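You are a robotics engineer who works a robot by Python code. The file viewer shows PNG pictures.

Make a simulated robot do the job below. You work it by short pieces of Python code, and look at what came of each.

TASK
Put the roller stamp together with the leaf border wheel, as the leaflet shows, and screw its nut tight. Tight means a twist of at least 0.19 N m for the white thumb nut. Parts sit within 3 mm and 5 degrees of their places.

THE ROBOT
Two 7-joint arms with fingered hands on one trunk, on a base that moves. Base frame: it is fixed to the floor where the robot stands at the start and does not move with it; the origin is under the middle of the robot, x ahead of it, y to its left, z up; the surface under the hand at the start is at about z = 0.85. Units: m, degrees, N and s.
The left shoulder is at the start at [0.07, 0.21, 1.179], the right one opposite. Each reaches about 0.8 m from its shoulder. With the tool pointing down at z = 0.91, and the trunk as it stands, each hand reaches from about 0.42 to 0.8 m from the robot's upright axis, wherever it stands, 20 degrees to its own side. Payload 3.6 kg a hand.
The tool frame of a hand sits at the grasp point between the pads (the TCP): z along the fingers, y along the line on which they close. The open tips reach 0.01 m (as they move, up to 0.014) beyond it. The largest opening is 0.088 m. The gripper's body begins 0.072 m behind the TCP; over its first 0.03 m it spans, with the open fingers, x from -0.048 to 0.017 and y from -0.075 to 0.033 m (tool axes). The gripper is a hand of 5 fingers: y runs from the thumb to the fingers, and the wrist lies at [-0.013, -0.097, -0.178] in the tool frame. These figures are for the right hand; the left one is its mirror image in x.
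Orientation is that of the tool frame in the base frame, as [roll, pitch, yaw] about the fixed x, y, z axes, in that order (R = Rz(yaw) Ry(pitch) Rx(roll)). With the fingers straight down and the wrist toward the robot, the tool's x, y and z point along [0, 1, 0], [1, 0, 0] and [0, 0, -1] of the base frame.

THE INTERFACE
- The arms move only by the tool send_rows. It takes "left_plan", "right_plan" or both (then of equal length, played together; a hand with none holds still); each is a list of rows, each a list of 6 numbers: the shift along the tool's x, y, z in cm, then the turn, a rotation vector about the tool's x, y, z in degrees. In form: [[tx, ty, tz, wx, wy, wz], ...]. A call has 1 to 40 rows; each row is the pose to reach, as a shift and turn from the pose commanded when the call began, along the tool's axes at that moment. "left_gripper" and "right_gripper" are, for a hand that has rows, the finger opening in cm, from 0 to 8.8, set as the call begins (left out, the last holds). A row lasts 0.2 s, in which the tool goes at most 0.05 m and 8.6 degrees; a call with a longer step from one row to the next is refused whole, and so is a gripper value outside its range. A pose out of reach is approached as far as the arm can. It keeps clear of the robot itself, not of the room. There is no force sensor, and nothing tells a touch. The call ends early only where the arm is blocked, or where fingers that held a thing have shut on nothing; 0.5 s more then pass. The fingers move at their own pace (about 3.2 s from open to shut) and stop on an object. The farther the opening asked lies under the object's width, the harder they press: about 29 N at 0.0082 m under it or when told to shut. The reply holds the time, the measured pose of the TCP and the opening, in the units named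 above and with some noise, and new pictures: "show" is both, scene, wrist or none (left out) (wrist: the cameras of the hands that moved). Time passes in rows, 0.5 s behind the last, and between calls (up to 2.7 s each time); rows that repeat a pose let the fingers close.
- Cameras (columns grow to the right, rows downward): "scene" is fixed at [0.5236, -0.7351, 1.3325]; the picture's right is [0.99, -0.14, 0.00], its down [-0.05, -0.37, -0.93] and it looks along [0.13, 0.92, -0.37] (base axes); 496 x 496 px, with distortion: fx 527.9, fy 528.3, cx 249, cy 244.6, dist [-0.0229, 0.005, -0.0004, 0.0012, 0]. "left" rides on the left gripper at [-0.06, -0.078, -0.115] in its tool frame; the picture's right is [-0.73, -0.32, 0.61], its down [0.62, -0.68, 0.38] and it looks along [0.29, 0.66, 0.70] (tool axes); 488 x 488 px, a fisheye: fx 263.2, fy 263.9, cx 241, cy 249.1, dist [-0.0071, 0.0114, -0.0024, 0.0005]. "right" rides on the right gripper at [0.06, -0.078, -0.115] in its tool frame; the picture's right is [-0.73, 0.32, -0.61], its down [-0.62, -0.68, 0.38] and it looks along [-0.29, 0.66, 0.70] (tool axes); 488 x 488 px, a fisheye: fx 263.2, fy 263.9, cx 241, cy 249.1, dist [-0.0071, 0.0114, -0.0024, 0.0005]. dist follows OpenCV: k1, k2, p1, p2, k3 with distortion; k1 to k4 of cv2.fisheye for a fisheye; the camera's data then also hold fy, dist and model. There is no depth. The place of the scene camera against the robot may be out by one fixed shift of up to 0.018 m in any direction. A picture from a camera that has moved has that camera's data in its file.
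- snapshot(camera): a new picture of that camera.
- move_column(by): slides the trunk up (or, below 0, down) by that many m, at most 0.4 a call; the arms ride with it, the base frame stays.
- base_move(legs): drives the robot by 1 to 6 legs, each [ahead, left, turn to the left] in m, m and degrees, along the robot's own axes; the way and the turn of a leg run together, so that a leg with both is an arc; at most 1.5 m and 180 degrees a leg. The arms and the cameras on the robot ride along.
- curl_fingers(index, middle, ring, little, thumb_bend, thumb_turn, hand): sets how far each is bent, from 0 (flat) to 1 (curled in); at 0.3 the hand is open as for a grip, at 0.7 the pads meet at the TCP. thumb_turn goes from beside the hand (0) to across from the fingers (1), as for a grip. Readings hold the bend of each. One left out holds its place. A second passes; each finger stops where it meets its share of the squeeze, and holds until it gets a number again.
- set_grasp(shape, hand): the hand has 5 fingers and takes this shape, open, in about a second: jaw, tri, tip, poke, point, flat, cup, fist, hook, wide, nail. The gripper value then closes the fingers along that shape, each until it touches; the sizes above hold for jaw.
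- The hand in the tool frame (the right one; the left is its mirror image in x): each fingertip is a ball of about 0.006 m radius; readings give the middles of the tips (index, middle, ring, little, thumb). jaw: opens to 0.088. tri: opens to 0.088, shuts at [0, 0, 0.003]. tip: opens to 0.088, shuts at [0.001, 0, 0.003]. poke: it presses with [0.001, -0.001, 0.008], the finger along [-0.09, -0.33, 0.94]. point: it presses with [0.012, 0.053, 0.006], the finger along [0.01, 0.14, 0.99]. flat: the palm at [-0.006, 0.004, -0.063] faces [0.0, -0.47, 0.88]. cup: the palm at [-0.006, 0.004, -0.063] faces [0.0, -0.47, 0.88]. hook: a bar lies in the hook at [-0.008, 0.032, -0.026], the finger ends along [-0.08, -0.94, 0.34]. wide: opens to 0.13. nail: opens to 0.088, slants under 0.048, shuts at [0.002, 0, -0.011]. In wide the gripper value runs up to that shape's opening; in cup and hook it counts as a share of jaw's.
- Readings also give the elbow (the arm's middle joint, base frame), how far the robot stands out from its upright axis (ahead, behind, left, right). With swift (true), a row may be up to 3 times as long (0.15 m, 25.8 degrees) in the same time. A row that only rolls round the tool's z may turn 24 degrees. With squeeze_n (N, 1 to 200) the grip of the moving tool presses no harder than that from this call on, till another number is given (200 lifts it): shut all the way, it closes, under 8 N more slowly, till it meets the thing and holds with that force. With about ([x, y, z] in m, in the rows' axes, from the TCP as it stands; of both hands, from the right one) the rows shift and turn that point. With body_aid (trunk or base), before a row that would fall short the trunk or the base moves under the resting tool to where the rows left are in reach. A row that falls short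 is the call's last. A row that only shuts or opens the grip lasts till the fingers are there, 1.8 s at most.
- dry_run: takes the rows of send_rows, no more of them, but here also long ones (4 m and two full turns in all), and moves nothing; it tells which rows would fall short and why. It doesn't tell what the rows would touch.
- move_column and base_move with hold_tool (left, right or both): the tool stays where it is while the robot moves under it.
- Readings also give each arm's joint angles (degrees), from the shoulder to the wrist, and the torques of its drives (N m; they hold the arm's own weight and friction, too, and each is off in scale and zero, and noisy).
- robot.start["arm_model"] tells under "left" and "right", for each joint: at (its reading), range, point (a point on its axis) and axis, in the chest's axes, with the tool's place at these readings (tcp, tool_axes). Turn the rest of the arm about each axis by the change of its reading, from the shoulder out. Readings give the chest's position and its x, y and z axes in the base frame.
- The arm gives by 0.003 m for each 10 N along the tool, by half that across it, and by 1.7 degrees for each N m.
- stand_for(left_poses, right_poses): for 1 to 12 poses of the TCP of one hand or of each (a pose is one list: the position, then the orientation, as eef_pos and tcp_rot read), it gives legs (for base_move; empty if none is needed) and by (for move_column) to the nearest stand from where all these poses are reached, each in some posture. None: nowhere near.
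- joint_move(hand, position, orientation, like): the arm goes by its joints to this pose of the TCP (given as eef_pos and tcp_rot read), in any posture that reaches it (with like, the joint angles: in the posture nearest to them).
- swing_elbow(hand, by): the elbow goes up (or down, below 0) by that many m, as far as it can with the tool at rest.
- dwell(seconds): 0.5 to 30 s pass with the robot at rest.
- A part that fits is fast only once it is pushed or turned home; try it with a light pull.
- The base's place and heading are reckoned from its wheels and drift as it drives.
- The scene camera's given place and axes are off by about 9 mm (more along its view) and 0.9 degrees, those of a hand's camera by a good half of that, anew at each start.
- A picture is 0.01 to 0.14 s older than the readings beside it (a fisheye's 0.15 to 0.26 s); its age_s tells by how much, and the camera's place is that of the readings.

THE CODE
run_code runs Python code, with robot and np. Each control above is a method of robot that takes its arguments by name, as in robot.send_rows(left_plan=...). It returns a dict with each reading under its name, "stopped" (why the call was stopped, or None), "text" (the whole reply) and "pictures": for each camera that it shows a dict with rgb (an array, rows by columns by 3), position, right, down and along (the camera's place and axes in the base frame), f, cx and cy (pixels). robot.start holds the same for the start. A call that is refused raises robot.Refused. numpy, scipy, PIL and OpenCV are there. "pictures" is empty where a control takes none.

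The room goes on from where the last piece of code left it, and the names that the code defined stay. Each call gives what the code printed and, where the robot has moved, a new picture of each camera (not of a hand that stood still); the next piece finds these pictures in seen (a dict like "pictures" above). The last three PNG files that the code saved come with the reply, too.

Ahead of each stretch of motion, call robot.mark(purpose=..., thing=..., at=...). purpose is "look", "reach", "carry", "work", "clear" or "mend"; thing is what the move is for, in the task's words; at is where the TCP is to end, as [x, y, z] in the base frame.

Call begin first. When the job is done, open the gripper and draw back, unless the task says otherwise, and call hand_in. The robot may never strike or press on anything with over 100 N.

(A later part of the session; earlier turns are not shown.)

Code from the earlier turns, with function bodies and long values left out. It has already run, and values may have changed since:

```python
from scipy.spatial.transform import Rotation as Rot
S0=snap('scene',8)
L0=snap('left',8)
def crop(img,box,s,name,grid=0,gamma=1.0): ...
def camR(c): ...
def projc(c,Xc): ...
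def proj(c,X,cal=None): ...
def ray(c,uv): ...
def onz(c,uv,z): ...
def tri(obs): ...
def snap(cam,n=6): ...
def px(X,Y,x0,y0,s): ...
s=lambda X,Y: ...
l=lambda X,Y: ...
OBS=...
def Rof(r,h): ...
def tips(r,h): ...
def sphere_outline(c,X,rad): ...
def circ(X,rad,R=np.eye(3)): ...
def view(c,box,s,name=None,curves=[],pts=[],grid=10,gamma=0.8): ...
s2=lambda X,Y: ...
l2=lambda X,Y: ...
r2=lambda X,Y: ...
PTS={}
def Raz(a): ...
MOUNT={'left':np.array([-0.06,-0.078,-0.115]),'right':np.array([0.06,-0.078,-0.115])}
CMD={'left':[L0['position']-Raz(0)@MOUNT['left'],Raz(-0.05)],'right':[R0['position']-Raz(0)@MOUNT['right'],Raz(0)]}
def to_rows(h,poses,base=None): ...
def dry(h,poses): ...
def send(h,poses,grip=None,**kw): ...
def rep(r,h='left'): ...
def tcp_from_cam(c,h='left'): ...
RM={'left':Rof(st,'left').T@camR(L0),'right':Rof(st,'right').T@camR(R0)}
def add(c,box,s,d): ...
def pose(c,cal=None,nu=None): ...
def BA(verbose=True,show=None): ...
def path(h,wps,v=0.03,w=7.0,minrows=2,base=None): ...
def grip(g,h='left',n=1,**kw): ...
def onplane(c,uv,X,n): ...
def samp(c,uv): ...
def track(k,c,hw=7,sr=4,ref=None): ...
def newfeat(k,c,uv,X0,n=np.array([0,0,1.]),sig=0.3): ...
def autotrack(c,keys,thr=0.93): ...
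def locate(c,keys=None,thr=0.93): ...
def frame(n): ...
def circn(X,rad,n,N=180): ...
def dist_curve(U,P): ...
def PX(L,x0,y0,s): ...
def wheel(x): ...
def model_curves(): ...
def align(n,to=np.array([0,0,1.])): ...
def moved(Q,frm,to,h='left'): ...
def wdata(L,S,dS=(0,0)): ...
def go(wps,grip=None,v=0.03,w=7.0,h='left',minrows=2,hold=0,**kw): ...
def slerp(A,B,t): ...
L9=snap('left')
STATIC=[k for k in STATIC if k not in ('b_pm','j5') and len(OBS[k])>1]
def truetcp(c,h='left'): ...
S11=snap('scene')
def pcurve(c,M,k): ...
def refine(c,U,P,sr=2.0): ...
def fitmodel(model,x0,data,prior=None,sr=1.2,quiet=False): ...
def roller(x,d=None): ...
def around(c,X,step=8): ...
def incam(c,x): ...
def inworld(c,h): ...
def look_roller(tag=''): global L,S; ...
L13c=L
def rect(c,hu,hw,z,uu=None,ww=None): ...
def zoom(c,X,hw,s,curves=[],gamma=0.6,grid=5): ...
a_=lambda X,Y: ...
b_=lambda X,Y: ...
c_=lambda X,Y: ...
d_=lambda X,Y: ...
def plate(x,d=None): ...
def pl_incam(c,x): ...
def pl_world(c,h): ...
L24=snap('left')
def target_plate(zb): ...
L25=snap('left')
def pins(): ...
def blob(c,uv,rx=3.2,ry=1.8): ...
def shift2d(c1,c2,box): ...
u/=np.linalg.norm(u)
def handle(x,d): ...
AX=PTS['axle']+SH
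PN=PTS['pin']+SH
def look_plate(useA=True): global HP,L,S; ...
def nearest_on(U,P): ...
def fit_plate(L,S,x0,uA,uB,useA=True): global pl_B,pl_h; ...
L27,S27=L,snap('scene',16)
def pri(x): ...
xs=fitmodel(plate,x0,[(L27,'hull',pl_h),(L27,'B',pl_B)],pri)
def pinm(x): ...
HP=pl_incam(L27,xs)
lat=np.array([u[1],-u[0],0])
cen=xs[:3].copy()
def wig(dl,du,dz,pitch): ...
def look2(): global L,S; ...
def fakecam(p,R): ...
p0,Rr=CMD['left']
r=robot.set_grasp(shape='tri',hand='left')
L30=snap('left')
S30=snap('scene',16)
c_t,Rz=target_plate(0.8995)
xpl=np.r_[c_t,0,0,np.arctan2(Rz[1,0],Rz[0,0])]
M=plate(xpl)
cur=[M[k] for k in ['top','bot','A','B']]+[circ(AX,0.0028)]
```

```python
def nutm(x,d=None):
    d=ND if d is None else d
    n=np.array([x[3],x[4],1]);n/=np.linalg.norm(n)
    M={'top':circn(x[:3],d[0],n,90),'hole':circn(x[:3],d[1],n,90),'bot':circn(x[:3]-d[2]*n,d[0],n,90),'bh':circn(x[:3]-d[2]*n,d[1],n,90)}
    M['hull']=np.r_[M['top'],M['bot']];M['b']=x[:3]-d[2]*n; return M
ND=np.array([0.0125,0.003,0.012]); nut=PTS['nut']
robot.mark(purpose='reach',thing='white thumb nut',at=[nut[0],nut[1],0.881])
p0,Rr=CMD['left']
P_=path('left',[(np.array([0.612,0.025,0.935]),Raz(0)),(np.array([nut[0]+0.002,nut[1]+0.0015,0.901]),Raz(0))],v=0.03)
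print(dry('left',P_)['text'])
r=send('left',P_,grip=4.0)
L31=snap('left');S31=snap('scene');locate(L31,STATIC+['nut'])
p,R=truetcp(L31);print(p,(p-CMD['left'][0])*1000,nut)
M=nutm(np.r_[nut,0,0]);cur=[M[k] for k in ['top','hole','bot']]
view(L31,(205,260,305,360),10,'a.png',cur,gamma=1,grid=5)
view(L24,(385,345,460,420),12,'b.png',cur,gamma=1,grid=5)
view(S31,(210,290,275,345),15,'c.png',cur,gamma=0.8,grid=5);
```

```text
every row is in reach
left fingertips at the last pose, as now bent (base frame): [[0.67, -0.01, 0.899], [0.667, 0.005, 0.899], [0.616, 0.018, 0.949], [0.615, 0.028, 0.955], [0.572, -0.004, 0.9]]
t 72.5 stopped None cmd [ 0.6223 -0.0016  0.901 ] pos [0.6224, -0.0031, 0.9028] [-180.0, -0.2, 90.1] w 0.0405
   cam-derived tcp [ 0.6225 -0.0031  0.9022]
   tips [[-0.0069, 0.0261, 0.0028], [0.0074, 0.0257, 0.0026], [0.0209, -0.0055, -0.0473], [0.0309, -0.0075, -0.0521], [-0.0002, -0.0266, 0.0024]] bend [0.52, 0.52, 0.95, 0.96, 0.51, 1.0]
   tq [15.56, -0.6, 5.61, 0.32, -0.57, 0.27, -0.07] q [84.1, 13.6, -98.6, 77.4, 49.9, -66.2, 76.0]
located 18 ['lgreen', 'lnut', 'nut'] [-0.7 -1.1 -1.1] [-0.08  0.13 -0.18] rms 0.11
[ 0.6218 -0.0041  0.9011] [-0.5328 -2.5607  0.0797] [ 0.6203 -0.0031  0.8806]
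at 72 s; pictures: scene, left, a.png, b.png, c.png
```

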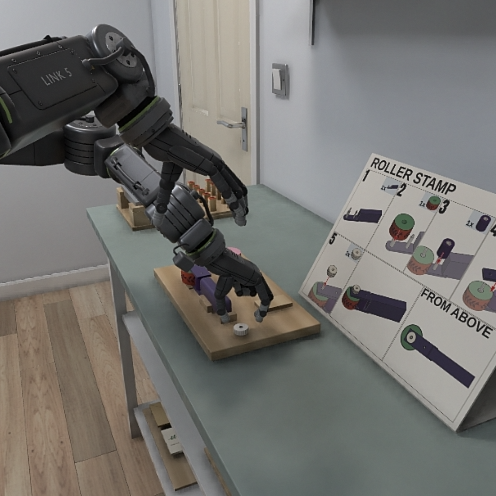

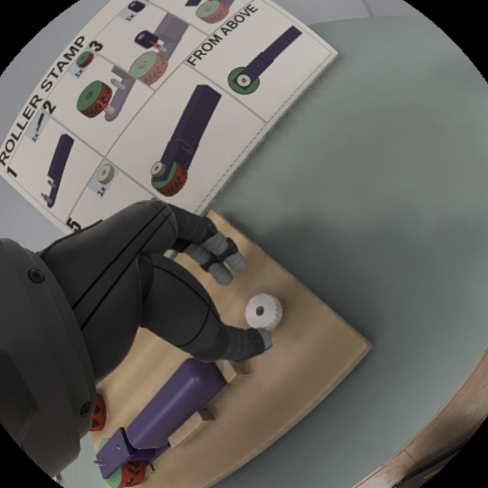

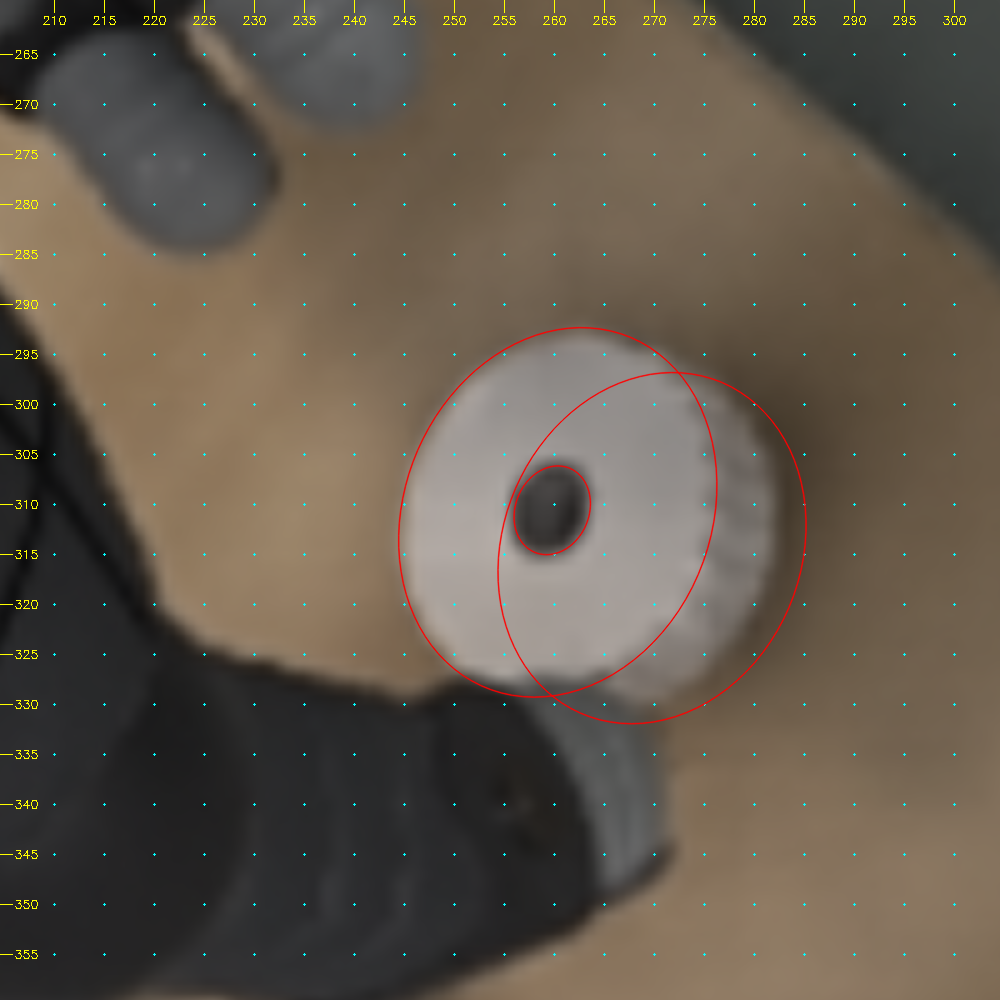

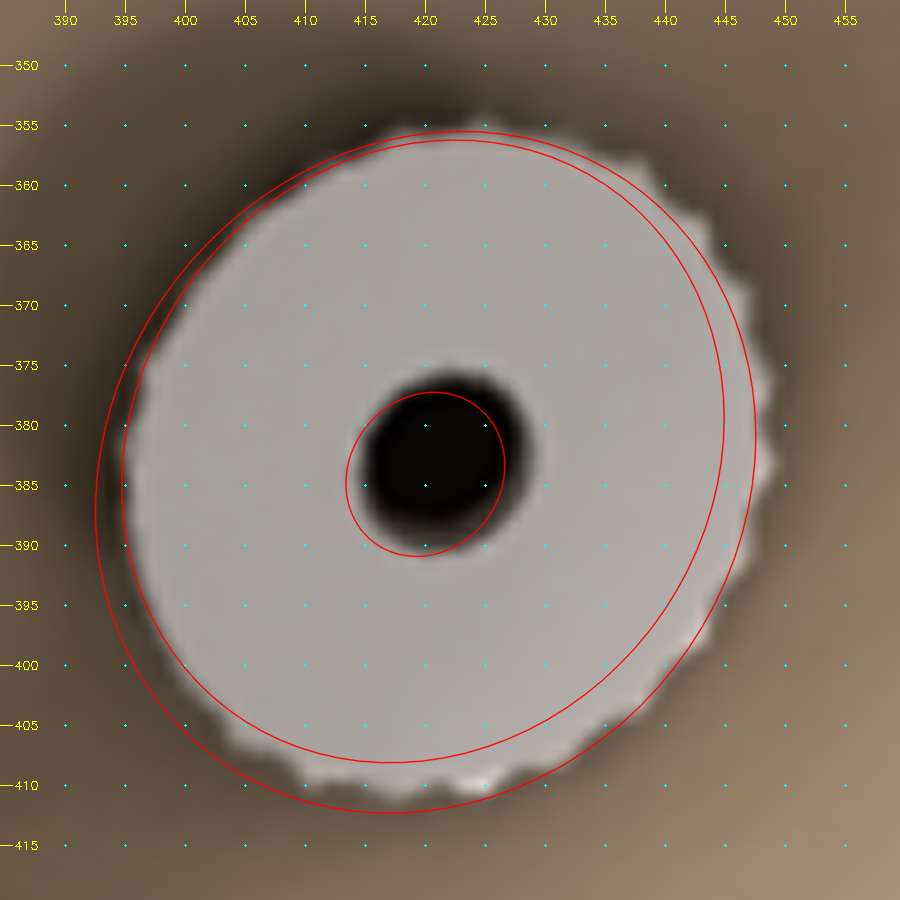

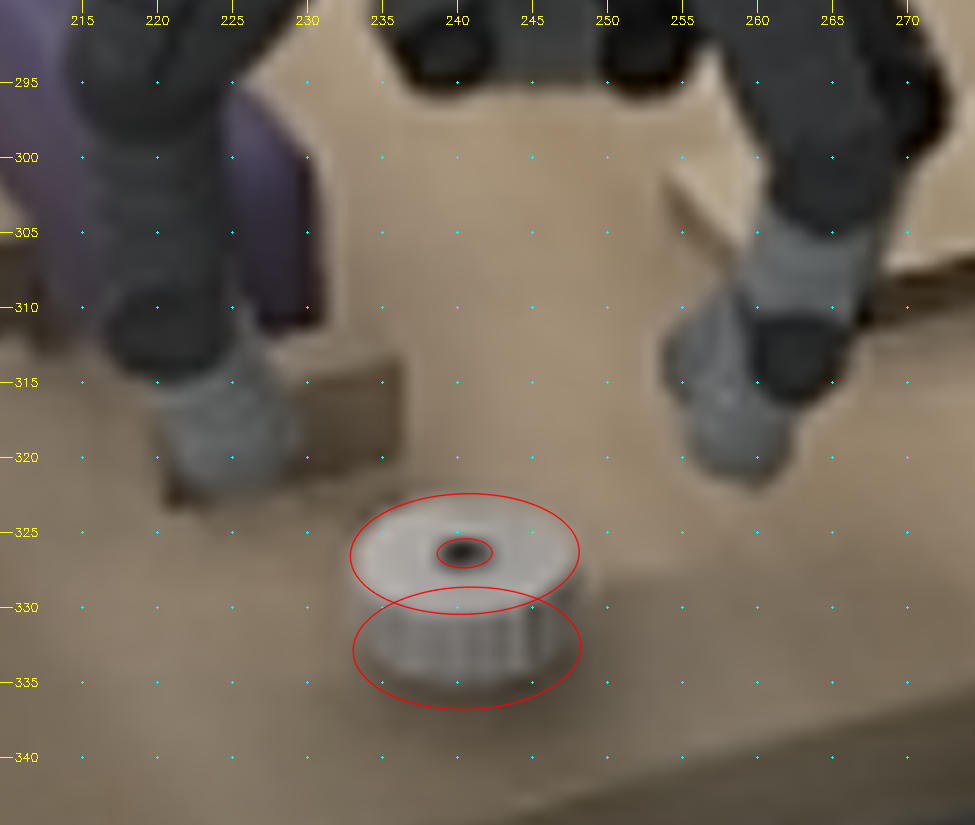

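```python
ND=np.array([0.012,0.0031,0.009]);M=nutm(np.r_[nut,0,0])
dd=[(L31,'hole',around(L31,M['hole'],8)),(L31,'hull',PX([(425,630),(407,560),(415,480),(450,410),(500,358),(560,332),(620,335),(680,360),(730,395),(765,440),(777,510),(768,580),(740,640),(690,690)],205,260,10)),
(S0,'hull',PX([(572,825),(590,800),(640,791),(690,802),(707,825),(707,860),(690,897),(640,907),(595,897),(574,865)],170,235,9))]
for c in [L30,L13c]:
    Ph=pcurve(c,M,'hull');dd.append((c,'hull',Ph[::6]))
x=fitmodel(lambda x:nutm(np.r_[x[:3],0,0],x[3:]),np.r_[nut,ND],dd);ND=x[3:];nut=x[:3]
p0,Rr=CMD['left']
r=go([([p0[0]-0.0005,p0[1]+0.0005,0.8799],Rr)],v=0.008)
L32=snap('left')
r=grip(0,squeeze_n=8)
L33=snap('left');S33=snap('scene');locate(L32,STATIC+['nut']);locate(L33,STATIC)
print(truetcp(L32)[0],truetcp(L33)[0])
M=nutm(np.r_[nut,0,0]);cur=[M[k] for k in ['top','hole','bot']]
view(L32,(205,260,305,360),9,'a.png',cur,gamma=0.8,grid=5)
view(L33,(205,260,305,360),9,'b.png',cur,gamma=0.8,grid=5)
view(S33,(210,290,275,345),15,'c.png',cur,gamma=0.8,grid=5);
```

```text
fit [ 0.6202 -0.0031  0.8809  0.0118  0.0032  0.009 ] sd [0.0001 0.0001 0.0001 0.0001 0.0001 0.0003] rms px 0.31
t 73.6 stopped None cmd [ 0.6218 -0.0011  0.8799] pos [0.62, -0.0022, 0.8815] [-180.0, -0.2, 90.1] w 0.0405
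   cam-derived tcp [ 0.6203 -0.0021  0.8815]
   tips [[-0.0069, 0.0261, 0.0028], [0.0074, 0.0257, 0.0026], [0.0209, -0.0055, -0.0473], [0.0309, -0.0075, -0.0521], [-0.0002, -0.0266, 0.0024]] bend [0.52, 0.52, 0.95, 0.96, 0.51, 1.0]
   tq [15.06, -0.45, 5.32, 0.47, -0.63, 0.29, 0.0] q [82.0, 13.4, -99.3, 76.6, 47.7, -64.9, 76.9]
t 75.7 stopped None cmd [ 0.6218 -0.0011  0.8799] pos [0.6202, -0.0026, 0.8811] [-180.0, -0.2, 90.1] w 0.0197
   cam-derived tcp [ 0.6204 -0.0025  0.881 ]
   tips [[-0.0078, 0.0157, 0.0027], [0.0073, 0.0138, 0.004], [0.0211, -0.0067, -0.0516], [0.0304, -0.007, -0.0553], [-0.0005, -0.0157, 0.0024]] bend [0.61, 0.62, 0.99, 1.0, 0.61, 1.0]
   tq [15.02, -1.2, 5.1, 0.24, -0.44, 0.2, -0.03] q [81.9, 13.3, -99.3, 76.4, 47.7, -64.8, 76.9]
located 16 ['lgreen', 'lnut', 'nut'] [ 0.5 -0.1 -0.1] [-0.06  0.08 -0.1 ] rms 0.12
located 15 ['lgreen', 'lnut'] [ 0.1 -0.3 -0.7] [-0.08  0.11 -0.06] rms 0.11
[ 0.6208 -0.002   0.8816] [ 0.6204 -0.0026  0.8803]
at 76 s; pictures: scene, left, a.png, b.png, c.png
```

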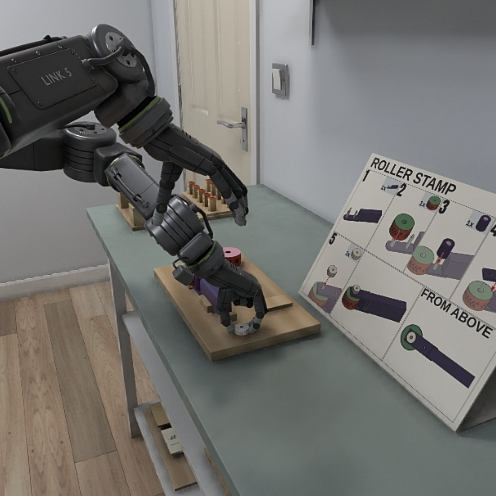

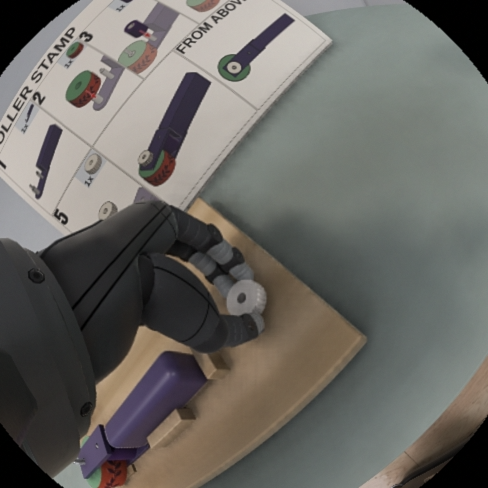

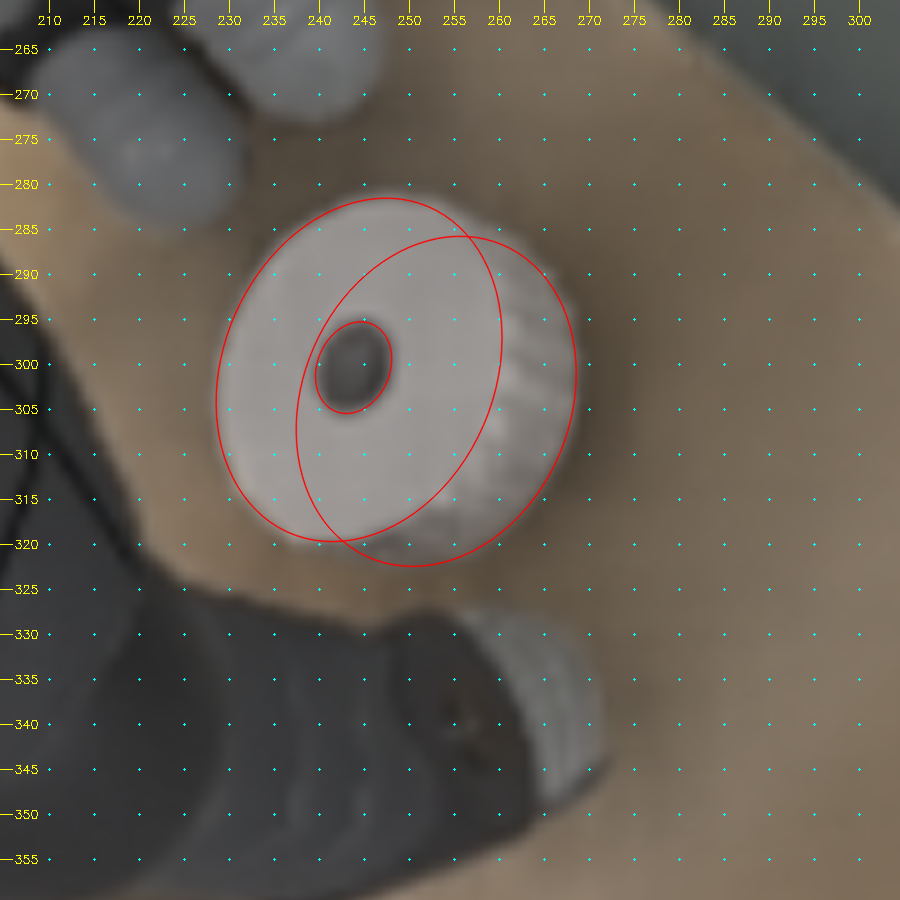

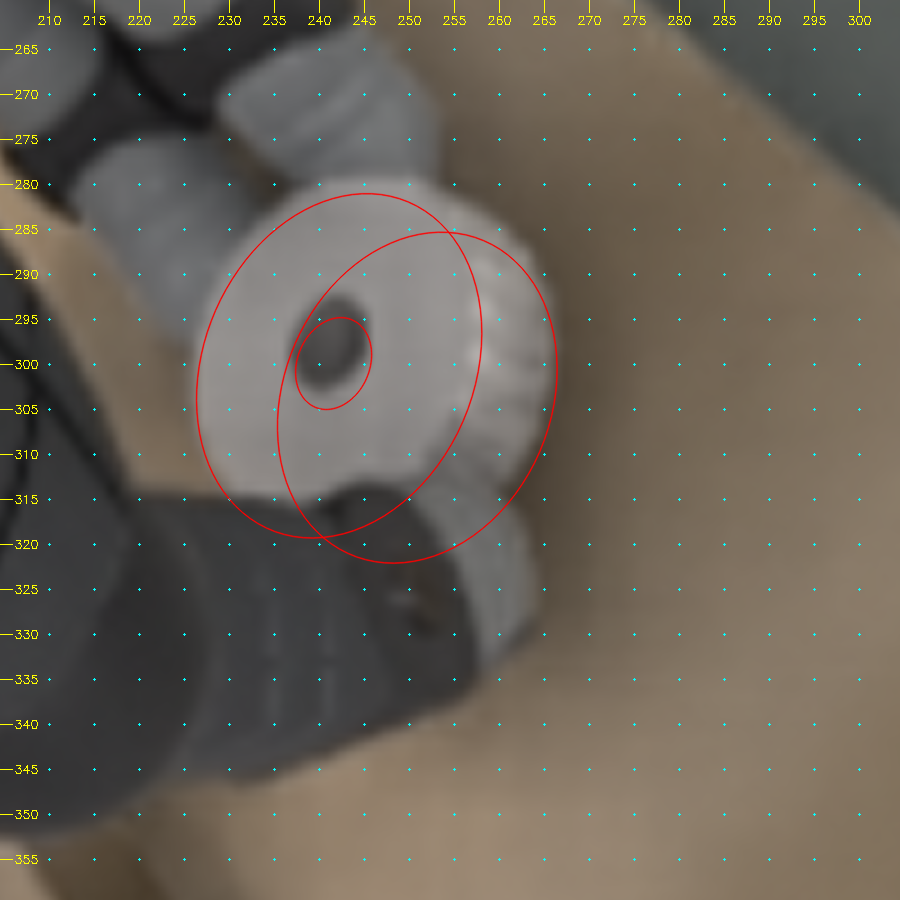

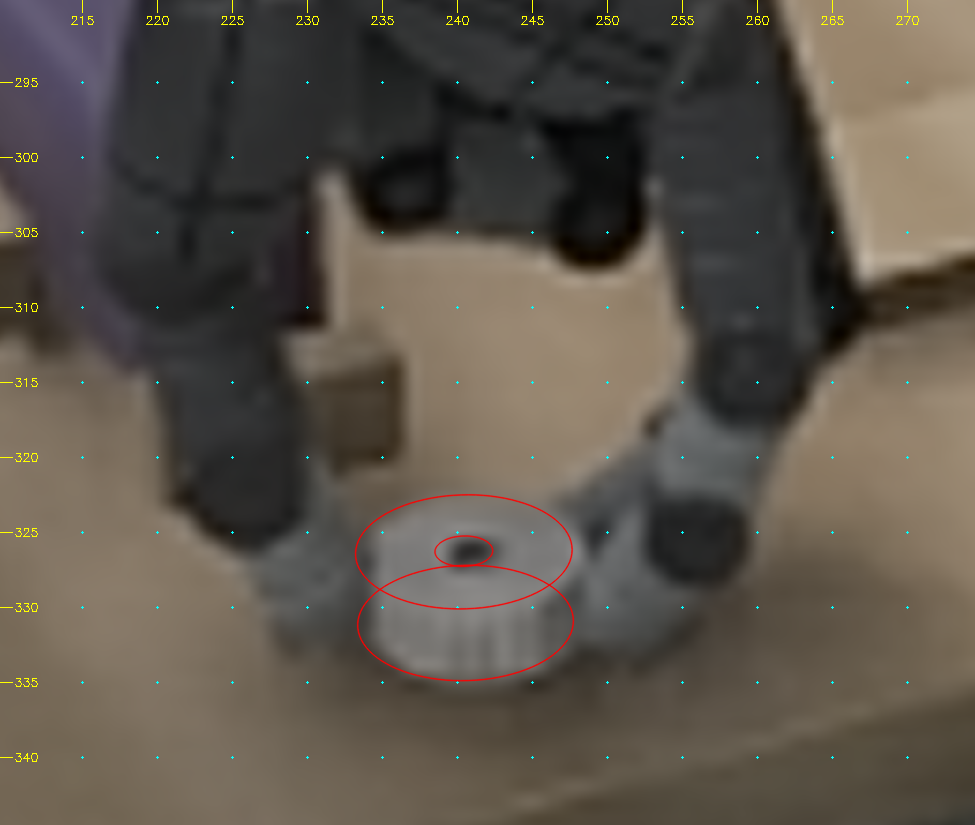

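```python
n_h=PX([(222,480),(200,430),(193,380),(205,310),(240,245),(280,205),(330,182),(380,177),(430,190),(480,212),(520,245),(548,295),(556,355),(545,420),(520,470)],205,260,9)
n_o=np.array(px(331,344,205,260,9))+around(L33,M['hole'],8)-around(L33,M['hole'],8).mean(0)
xn=fitmodel(nutm,np.r_[nut,0,0],[(L33,'hull',n_h),(L33,'hole',n_o)],lambda x:np.array([(x[2]-nut[2])/0.0002]))
HN=incam(L33,xn)
p,R=truetcp(L33);offn=R.T@(xn[:3]-p);print('nut in tool',offn*1000)
Rn=Raz(45); tp=AX+[0,0,0.0153]-Rn@offn+[0.0005,0.0015,-0.0012]
robot.mark(purpose='carry',thing='white thumb nut',at=(tp-[0,0,0.004]).tolist())
p0,Rr=CMD['left']
P_=path('left',[(p0+[-0.001,0.004,0.025],Raz(1)),(np.array([0.605,0.055,0.937]),Raz(10)),(np.array([0.567,0.175,0.94]),Raz(39)),(tp,Rn)],v=0.025)
print(dry('left',P_)['text'])
r=send('left',P_+[P_[-1]])
def look_nut(cams=True):
    global L,S,n_h,n_o
    L=snap('left');S=snap('scene',12);locate(L,STATIC)
    x0=inworld(L,HN);M=nutm(x0)
    p,R=truetcp(L); print('err',((p-CMD['left'][0])*1000).round(2),Rot.from_matrix(R@CMD['left'][1].T).as_rotvec(degrees=True).round(2),'rigid nut top-ax',((x0[:3]-AX)*1000).round(2),x0[3:])
    x=fitmodel(nutm,x0,[(L,'hull',n_h),(L,'hole',n_o)],lambda x:np.array([(x[2]-x0[2])/0.0002]))
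    print('fit nut top-ax',((x[:3]-AX)*1000).round(2),'bot',((nutm(x)['b']-AX)*1000).round(2))
    Mp=plate(xpl);cur=[M[k] for k in ['top','hole','bot']]+[Mp[k] for k in ['top','B']]+[circ(AX,0.003)]
    view(L,(205,260,325,380),8,'a.png',cur,gamma=0.7,grid=5)
    view(S,(172,238,220,286),20,'c.png',cur,gamma=0.7,grid=2)
    return x
xn=look_nut()
```

```text
fit [ 0.6216 -0.0035  0.8809  0.005   0.0072] sd [0.0002 0.0001 0.0002 0.0182 0.0198] rms px 0.3
nut in tool [-0.8948  1.1875 -0.6086]
every row is in reach
left fingertips at the last pose, as now bent (base frame): [[0.57, 0.209, 0.926], [0.559, 0.217, 0.926], [0.535, 0.213, 0.98], [0.528, 0.218, 0.985], [0.543, 0.191, 0.927]]
t 79.9 stopped None cmd [0.5552 0.2032 0.9282] pos [0.5541, 0.2027, 0.9299] [-179.9, -0.3, 135.0] w 0.0191
   cam-derived tcp [0.5549 0.2027 0.9298]
   tips [[-0.007, 0.015, 0.0029], [0.0069, 0.0139, 0.0034], [0.0212, -0.0035, -0.0548], [0.0311, -0.0034, -0.0592], [-0.0005, -0.0157, 0.0024]] bend [0.62, 0.64, 1.0, 1.0, 0.61, 1.0]
   tq [13.46, -1.46, 4.76, -1.58, -0.53, -0.23, -0.02] q [109.5, 32.7, -128.1, 103.8, 65.0, -76.5, 121.4]
located 4 ['pink'] [ 0.1 -1.2 -0. ] [-0.06 -0.04 -0.04] rms 0.08
err [-0.35 -1.53  1.71] [ 0.12  0.31 -0.27] rigid nut top-ax [ 0.15 -0.03 15.8 ] [-0.0009  0.0078]
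fit [0.5559 0.2014 0.9306 0.0024 0.0063] sd [0.0001 0.0002 0.0002 0.0215 0.0154] rms px 0.32
fit nut top-ax [-0.29 -0.47 15.87] bot [-0.31 -0.53  6.84]
at 80 s; pictures: scene, left, a.png, c.png
```

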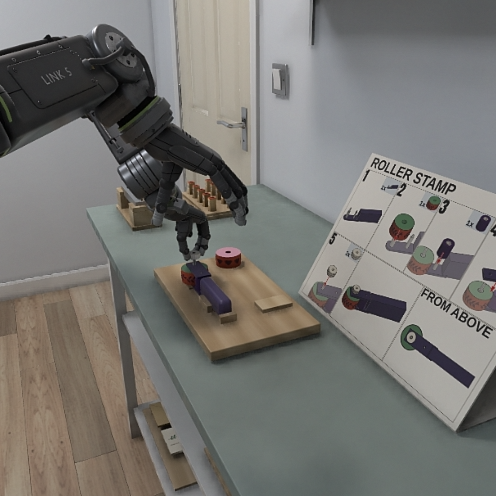

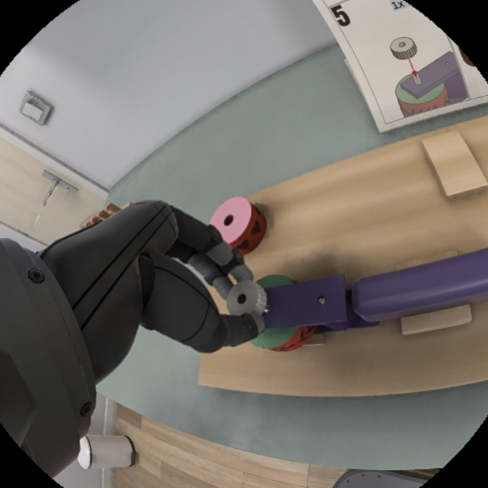

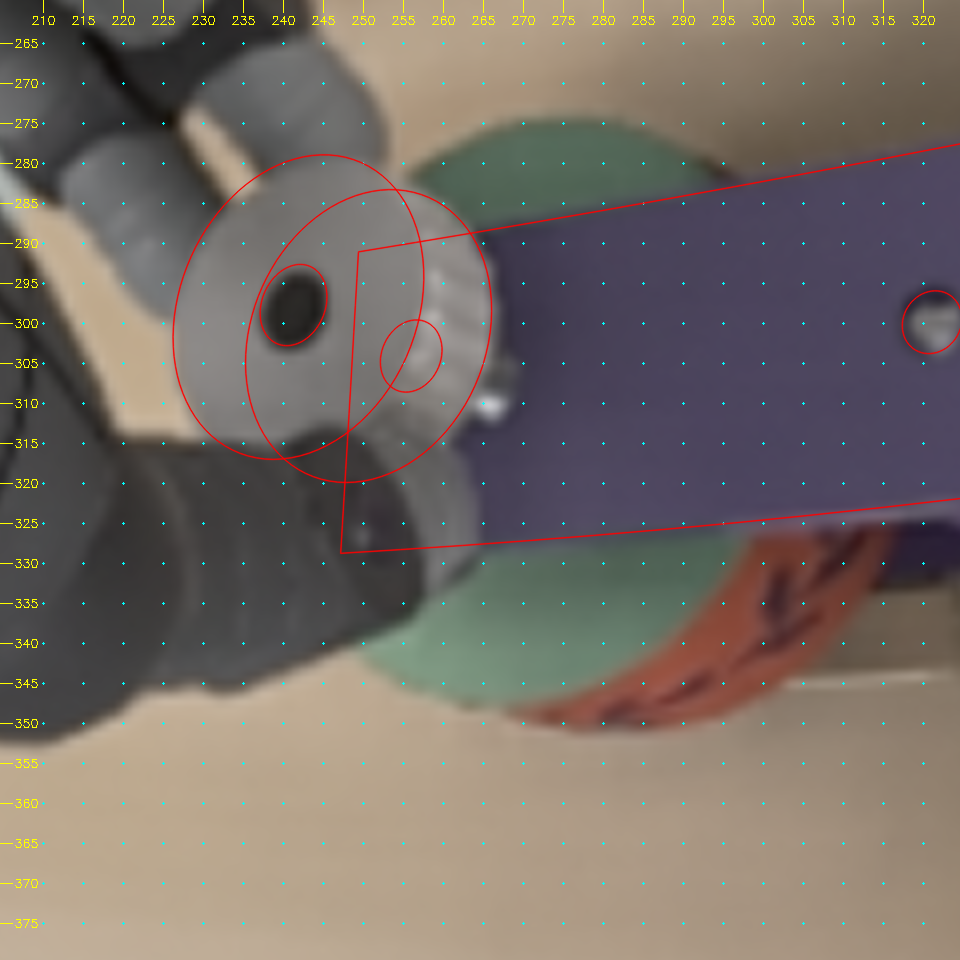

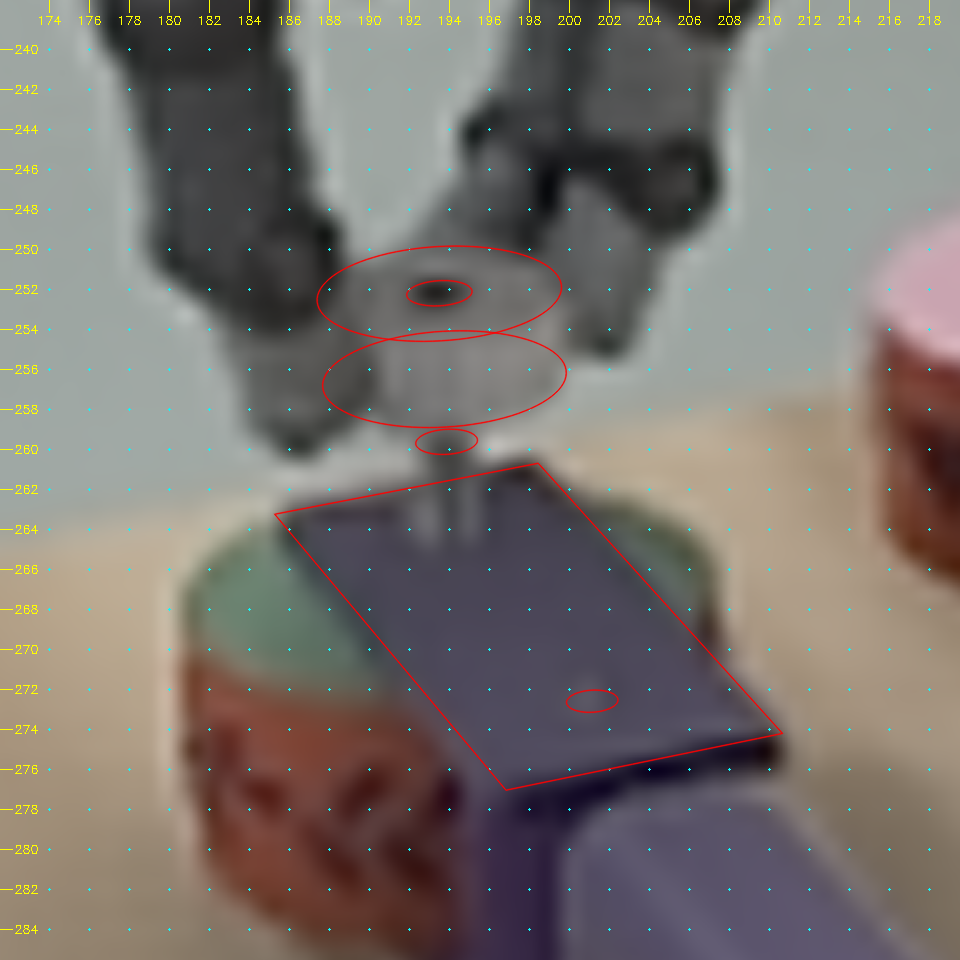

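```python
L34=L
HN=incam(L,xn)
newfeat('PB',L30,px(696,341,220,260,9),[0,0,0.9045]); OBS['PB'].append(OBS['PB'][0])
newfeat('PC',L30,px(700,106,220,260,9),[0,0,0.9045]); OBS['PC'].append(OBS['PC'][0])
for k,c_,uv in [('pink',L9,None),('b_mp',L30,None),('k1',L30,None),('k2',L30,None),('k3',L30,None),('b_mp',L25,None),('k3',L25,None)]:
    OBS[k].append((c_,proj(c_,PTS[k])[0]))
STATIC+=['PB','PC']
T=locate(L34,STATIC);print({k:(T[k]-proj(L34,PTS[k])[0]).round(2) for k in T}); print((inworld(L34,HN)[:3]-AX)*1000)
p0,Rr=CMD['left']
r=send('left',[(p0+np.array(d)/1000,Rr) for d in [(0.3,0.3,-1.5),(0.4,0.4,-3.5),(0.4,0.4,-5.2),(0.4,0.4,-6.2),(0.4,0.4,-6.5)]])
xn=look_nut()
```

```text
located 6 ['b_mp', 'k1', 'pink'] [ 0.6 -0.8 -0.2] [-0.08 -0.04 -0.11] rms 0.19
{'b_mp': array([-0.05,  0.15]), 'lf4': array([-0.04,  0.13]), 'lf5': array([-0.06,  0.03]), 'lf20': array([-0.1, -0.2]), 'k1': array([0.04, 0.28]), 'pink': array([ 0.06, -0.52])}
[ 0.3249 -0.1138 15.6755]
t 81.1 stopped None cmd [0.5556 0.2036 0.9217] pos [0.5541, 0.2025, 0.9242] [-179.9, -0.3, 135.0] w 0.0191
   cam-derived tcp [0.5539 0.2031 0.9231]
   tips [[-0.007, 0.015, 0.0029], [0.0069, 0.0139, 0.0034], [0.0212, -0.0035, -0.0548], [0.0311, -0.0034, -0.0592], [-0.0005, -0.0157, 0.0024]] bend [0.62, 0.63, 1.0, 1.0, 0.61, 1.0]
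   tq [13.18, -1.74, 4.63, -1.47, -0.56, -0.17, 0.04] q [108.6, 32.5, -128.2, 103.5, 64.3, -76.1, 121.8]
located 5 ['b_mp', 'k1', 'pink'] [ 1.9 -0.9  0.6] [-0.05 -0.09 -0.13] rms 0.19
err [-0.02 -1.13  2.19] [ 0.16  0.31 -0.23] rigid nut top-ax [0.45 0.32 9.85] [0.0025 0.0057]
fit [0.5565 0.2024 0.9245 0.0042 0.0145] sd [0.0001 0.0002 0.0002 0.0206 0.0158] rms px 0.3
fit nut top-ax [0.32 0.5  9.84] bot [0.28 0.37 0.81]
at 81 s; pictures: scene, left, a.png, c.png
```

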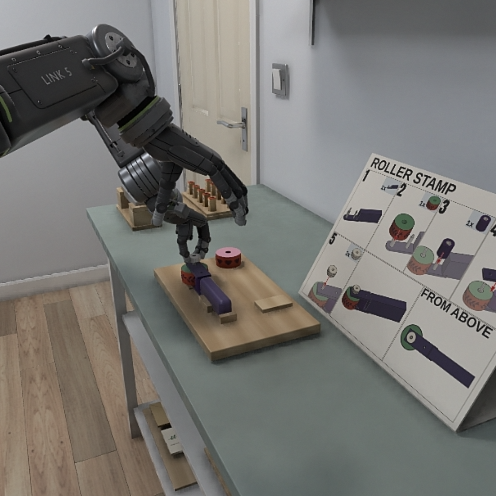

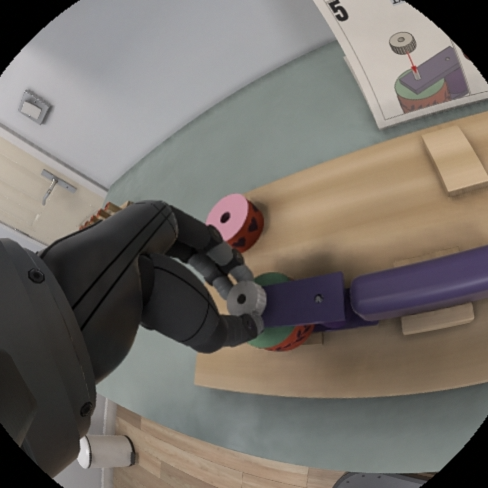

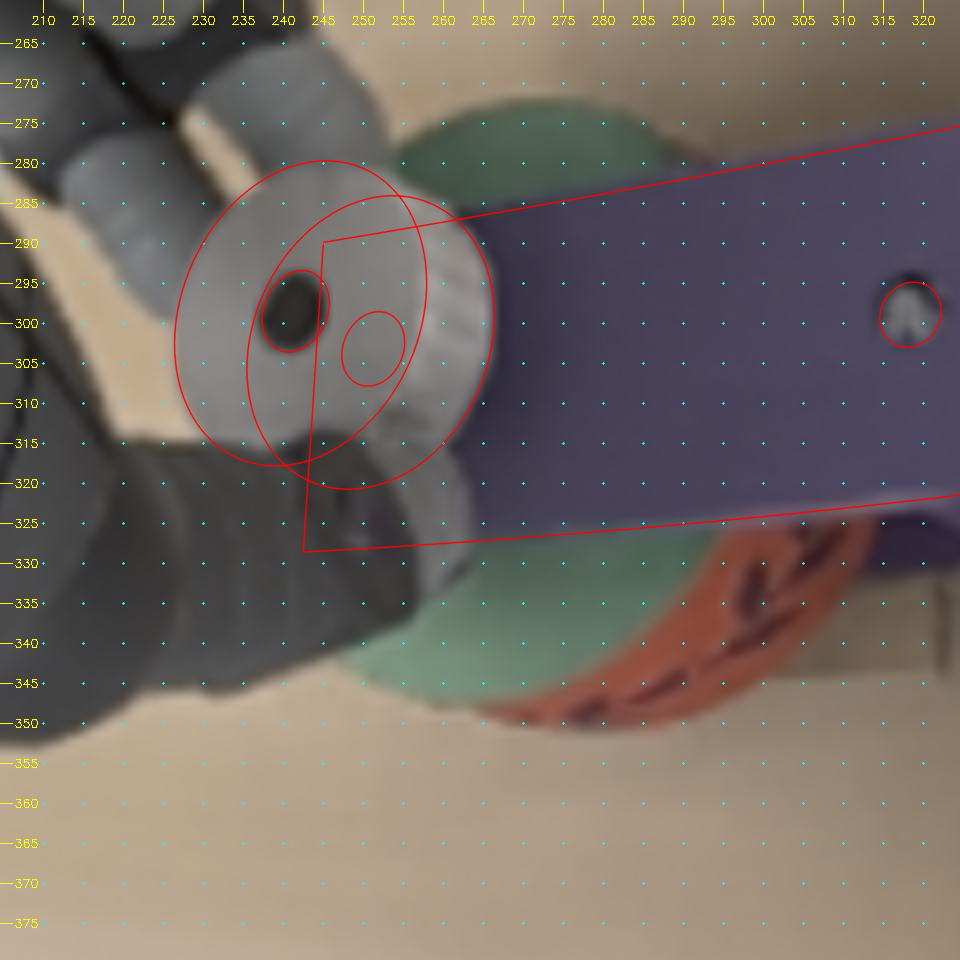

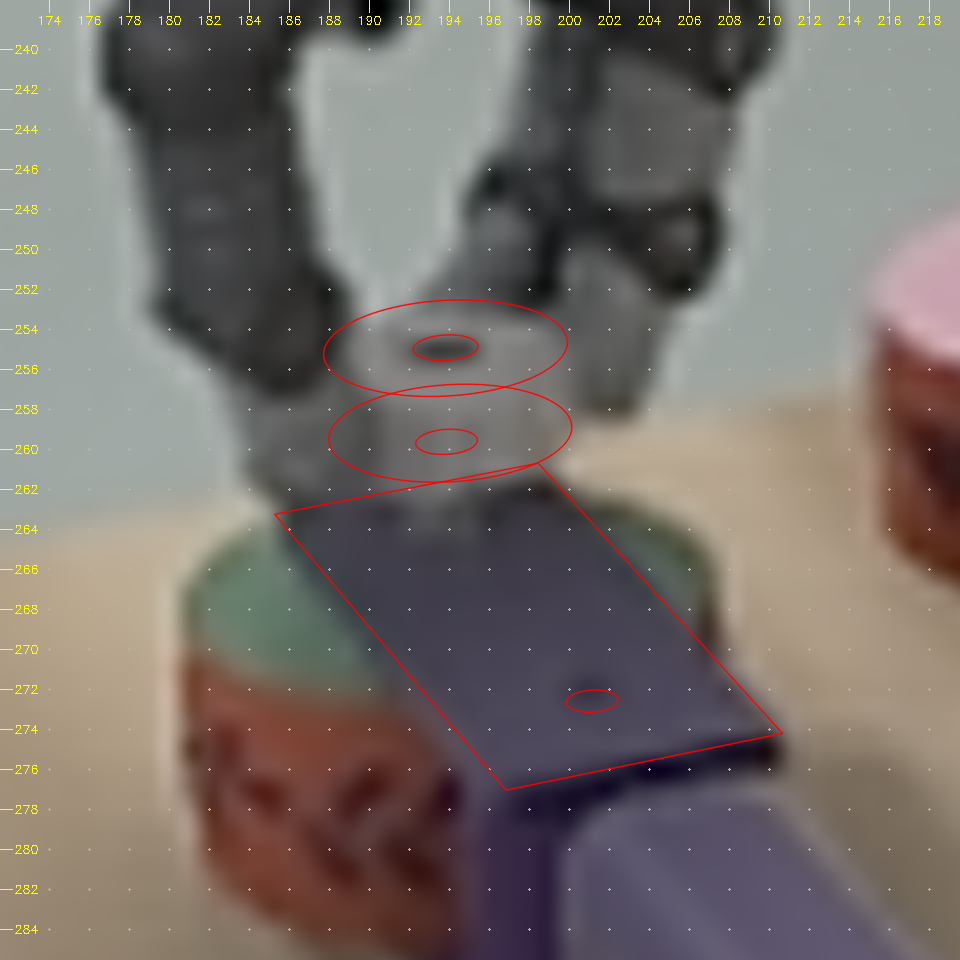

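```python
p0,Rr=CMD['left']
r=send('left',[(p0+np.array(d)/1000,Rr) for d in [(-0.1,-0.1,-1.2),(-0.1,-0.1,-2.3),(-0.1,-0.1,-2.8),(-0.1,-0.1,-3.0)]])
xn=look_nut()
```

```text
t 82.1 stopped None cmd [0.5555 0.2035 0.9187] pos [0.5541, 0.2028, 0.9209] [-179.9, -0.3, 135.0] w 0.0191
   cam-derived tcp [0.5549 0.2039 0.9203]
   tips [[-0.007, 0.015, 0.0029], [0.0088, 0.0128, 0.0028], [0.0212, -0.0035, -0.0548], [0.0311, -0.0034, -0.0592], [-0.0005, -0.0157, 0.0024]] bend [0.62, 0.64, 1.0, 1.0, 0.61, 1.0]
   tq [13.25, -0.31, 3.38, -1.39, -0.49, -0.53, -0.01] q [108.3, 32.6, -128.3, 103.4, 63.9, -76.0, 122.0]
located 5 ['b_mp', 'k1', 'pink'] [ 1.  -1.4  0.1] [-0.07 -0.01 -0.1 ] rms 0.23
err [ 0.43 -0.91  1.78] [ 0.1   0.28 -0.32] rigid nut top-ax [0.8  0.44 6.45] [0.0018 0.0066]
fit [ 0.5567  0.2025  0.9212 -0.0211  0.0139] sd [0.0001 0.0002 0.0002 0.0221 0.0151] rms px 0.26
fit nut top-ax [0.54 0.59 6.45] bot [ 0.74  0.47 -2.58]
at 82 s; pictures: scene, a.png, c.png
```

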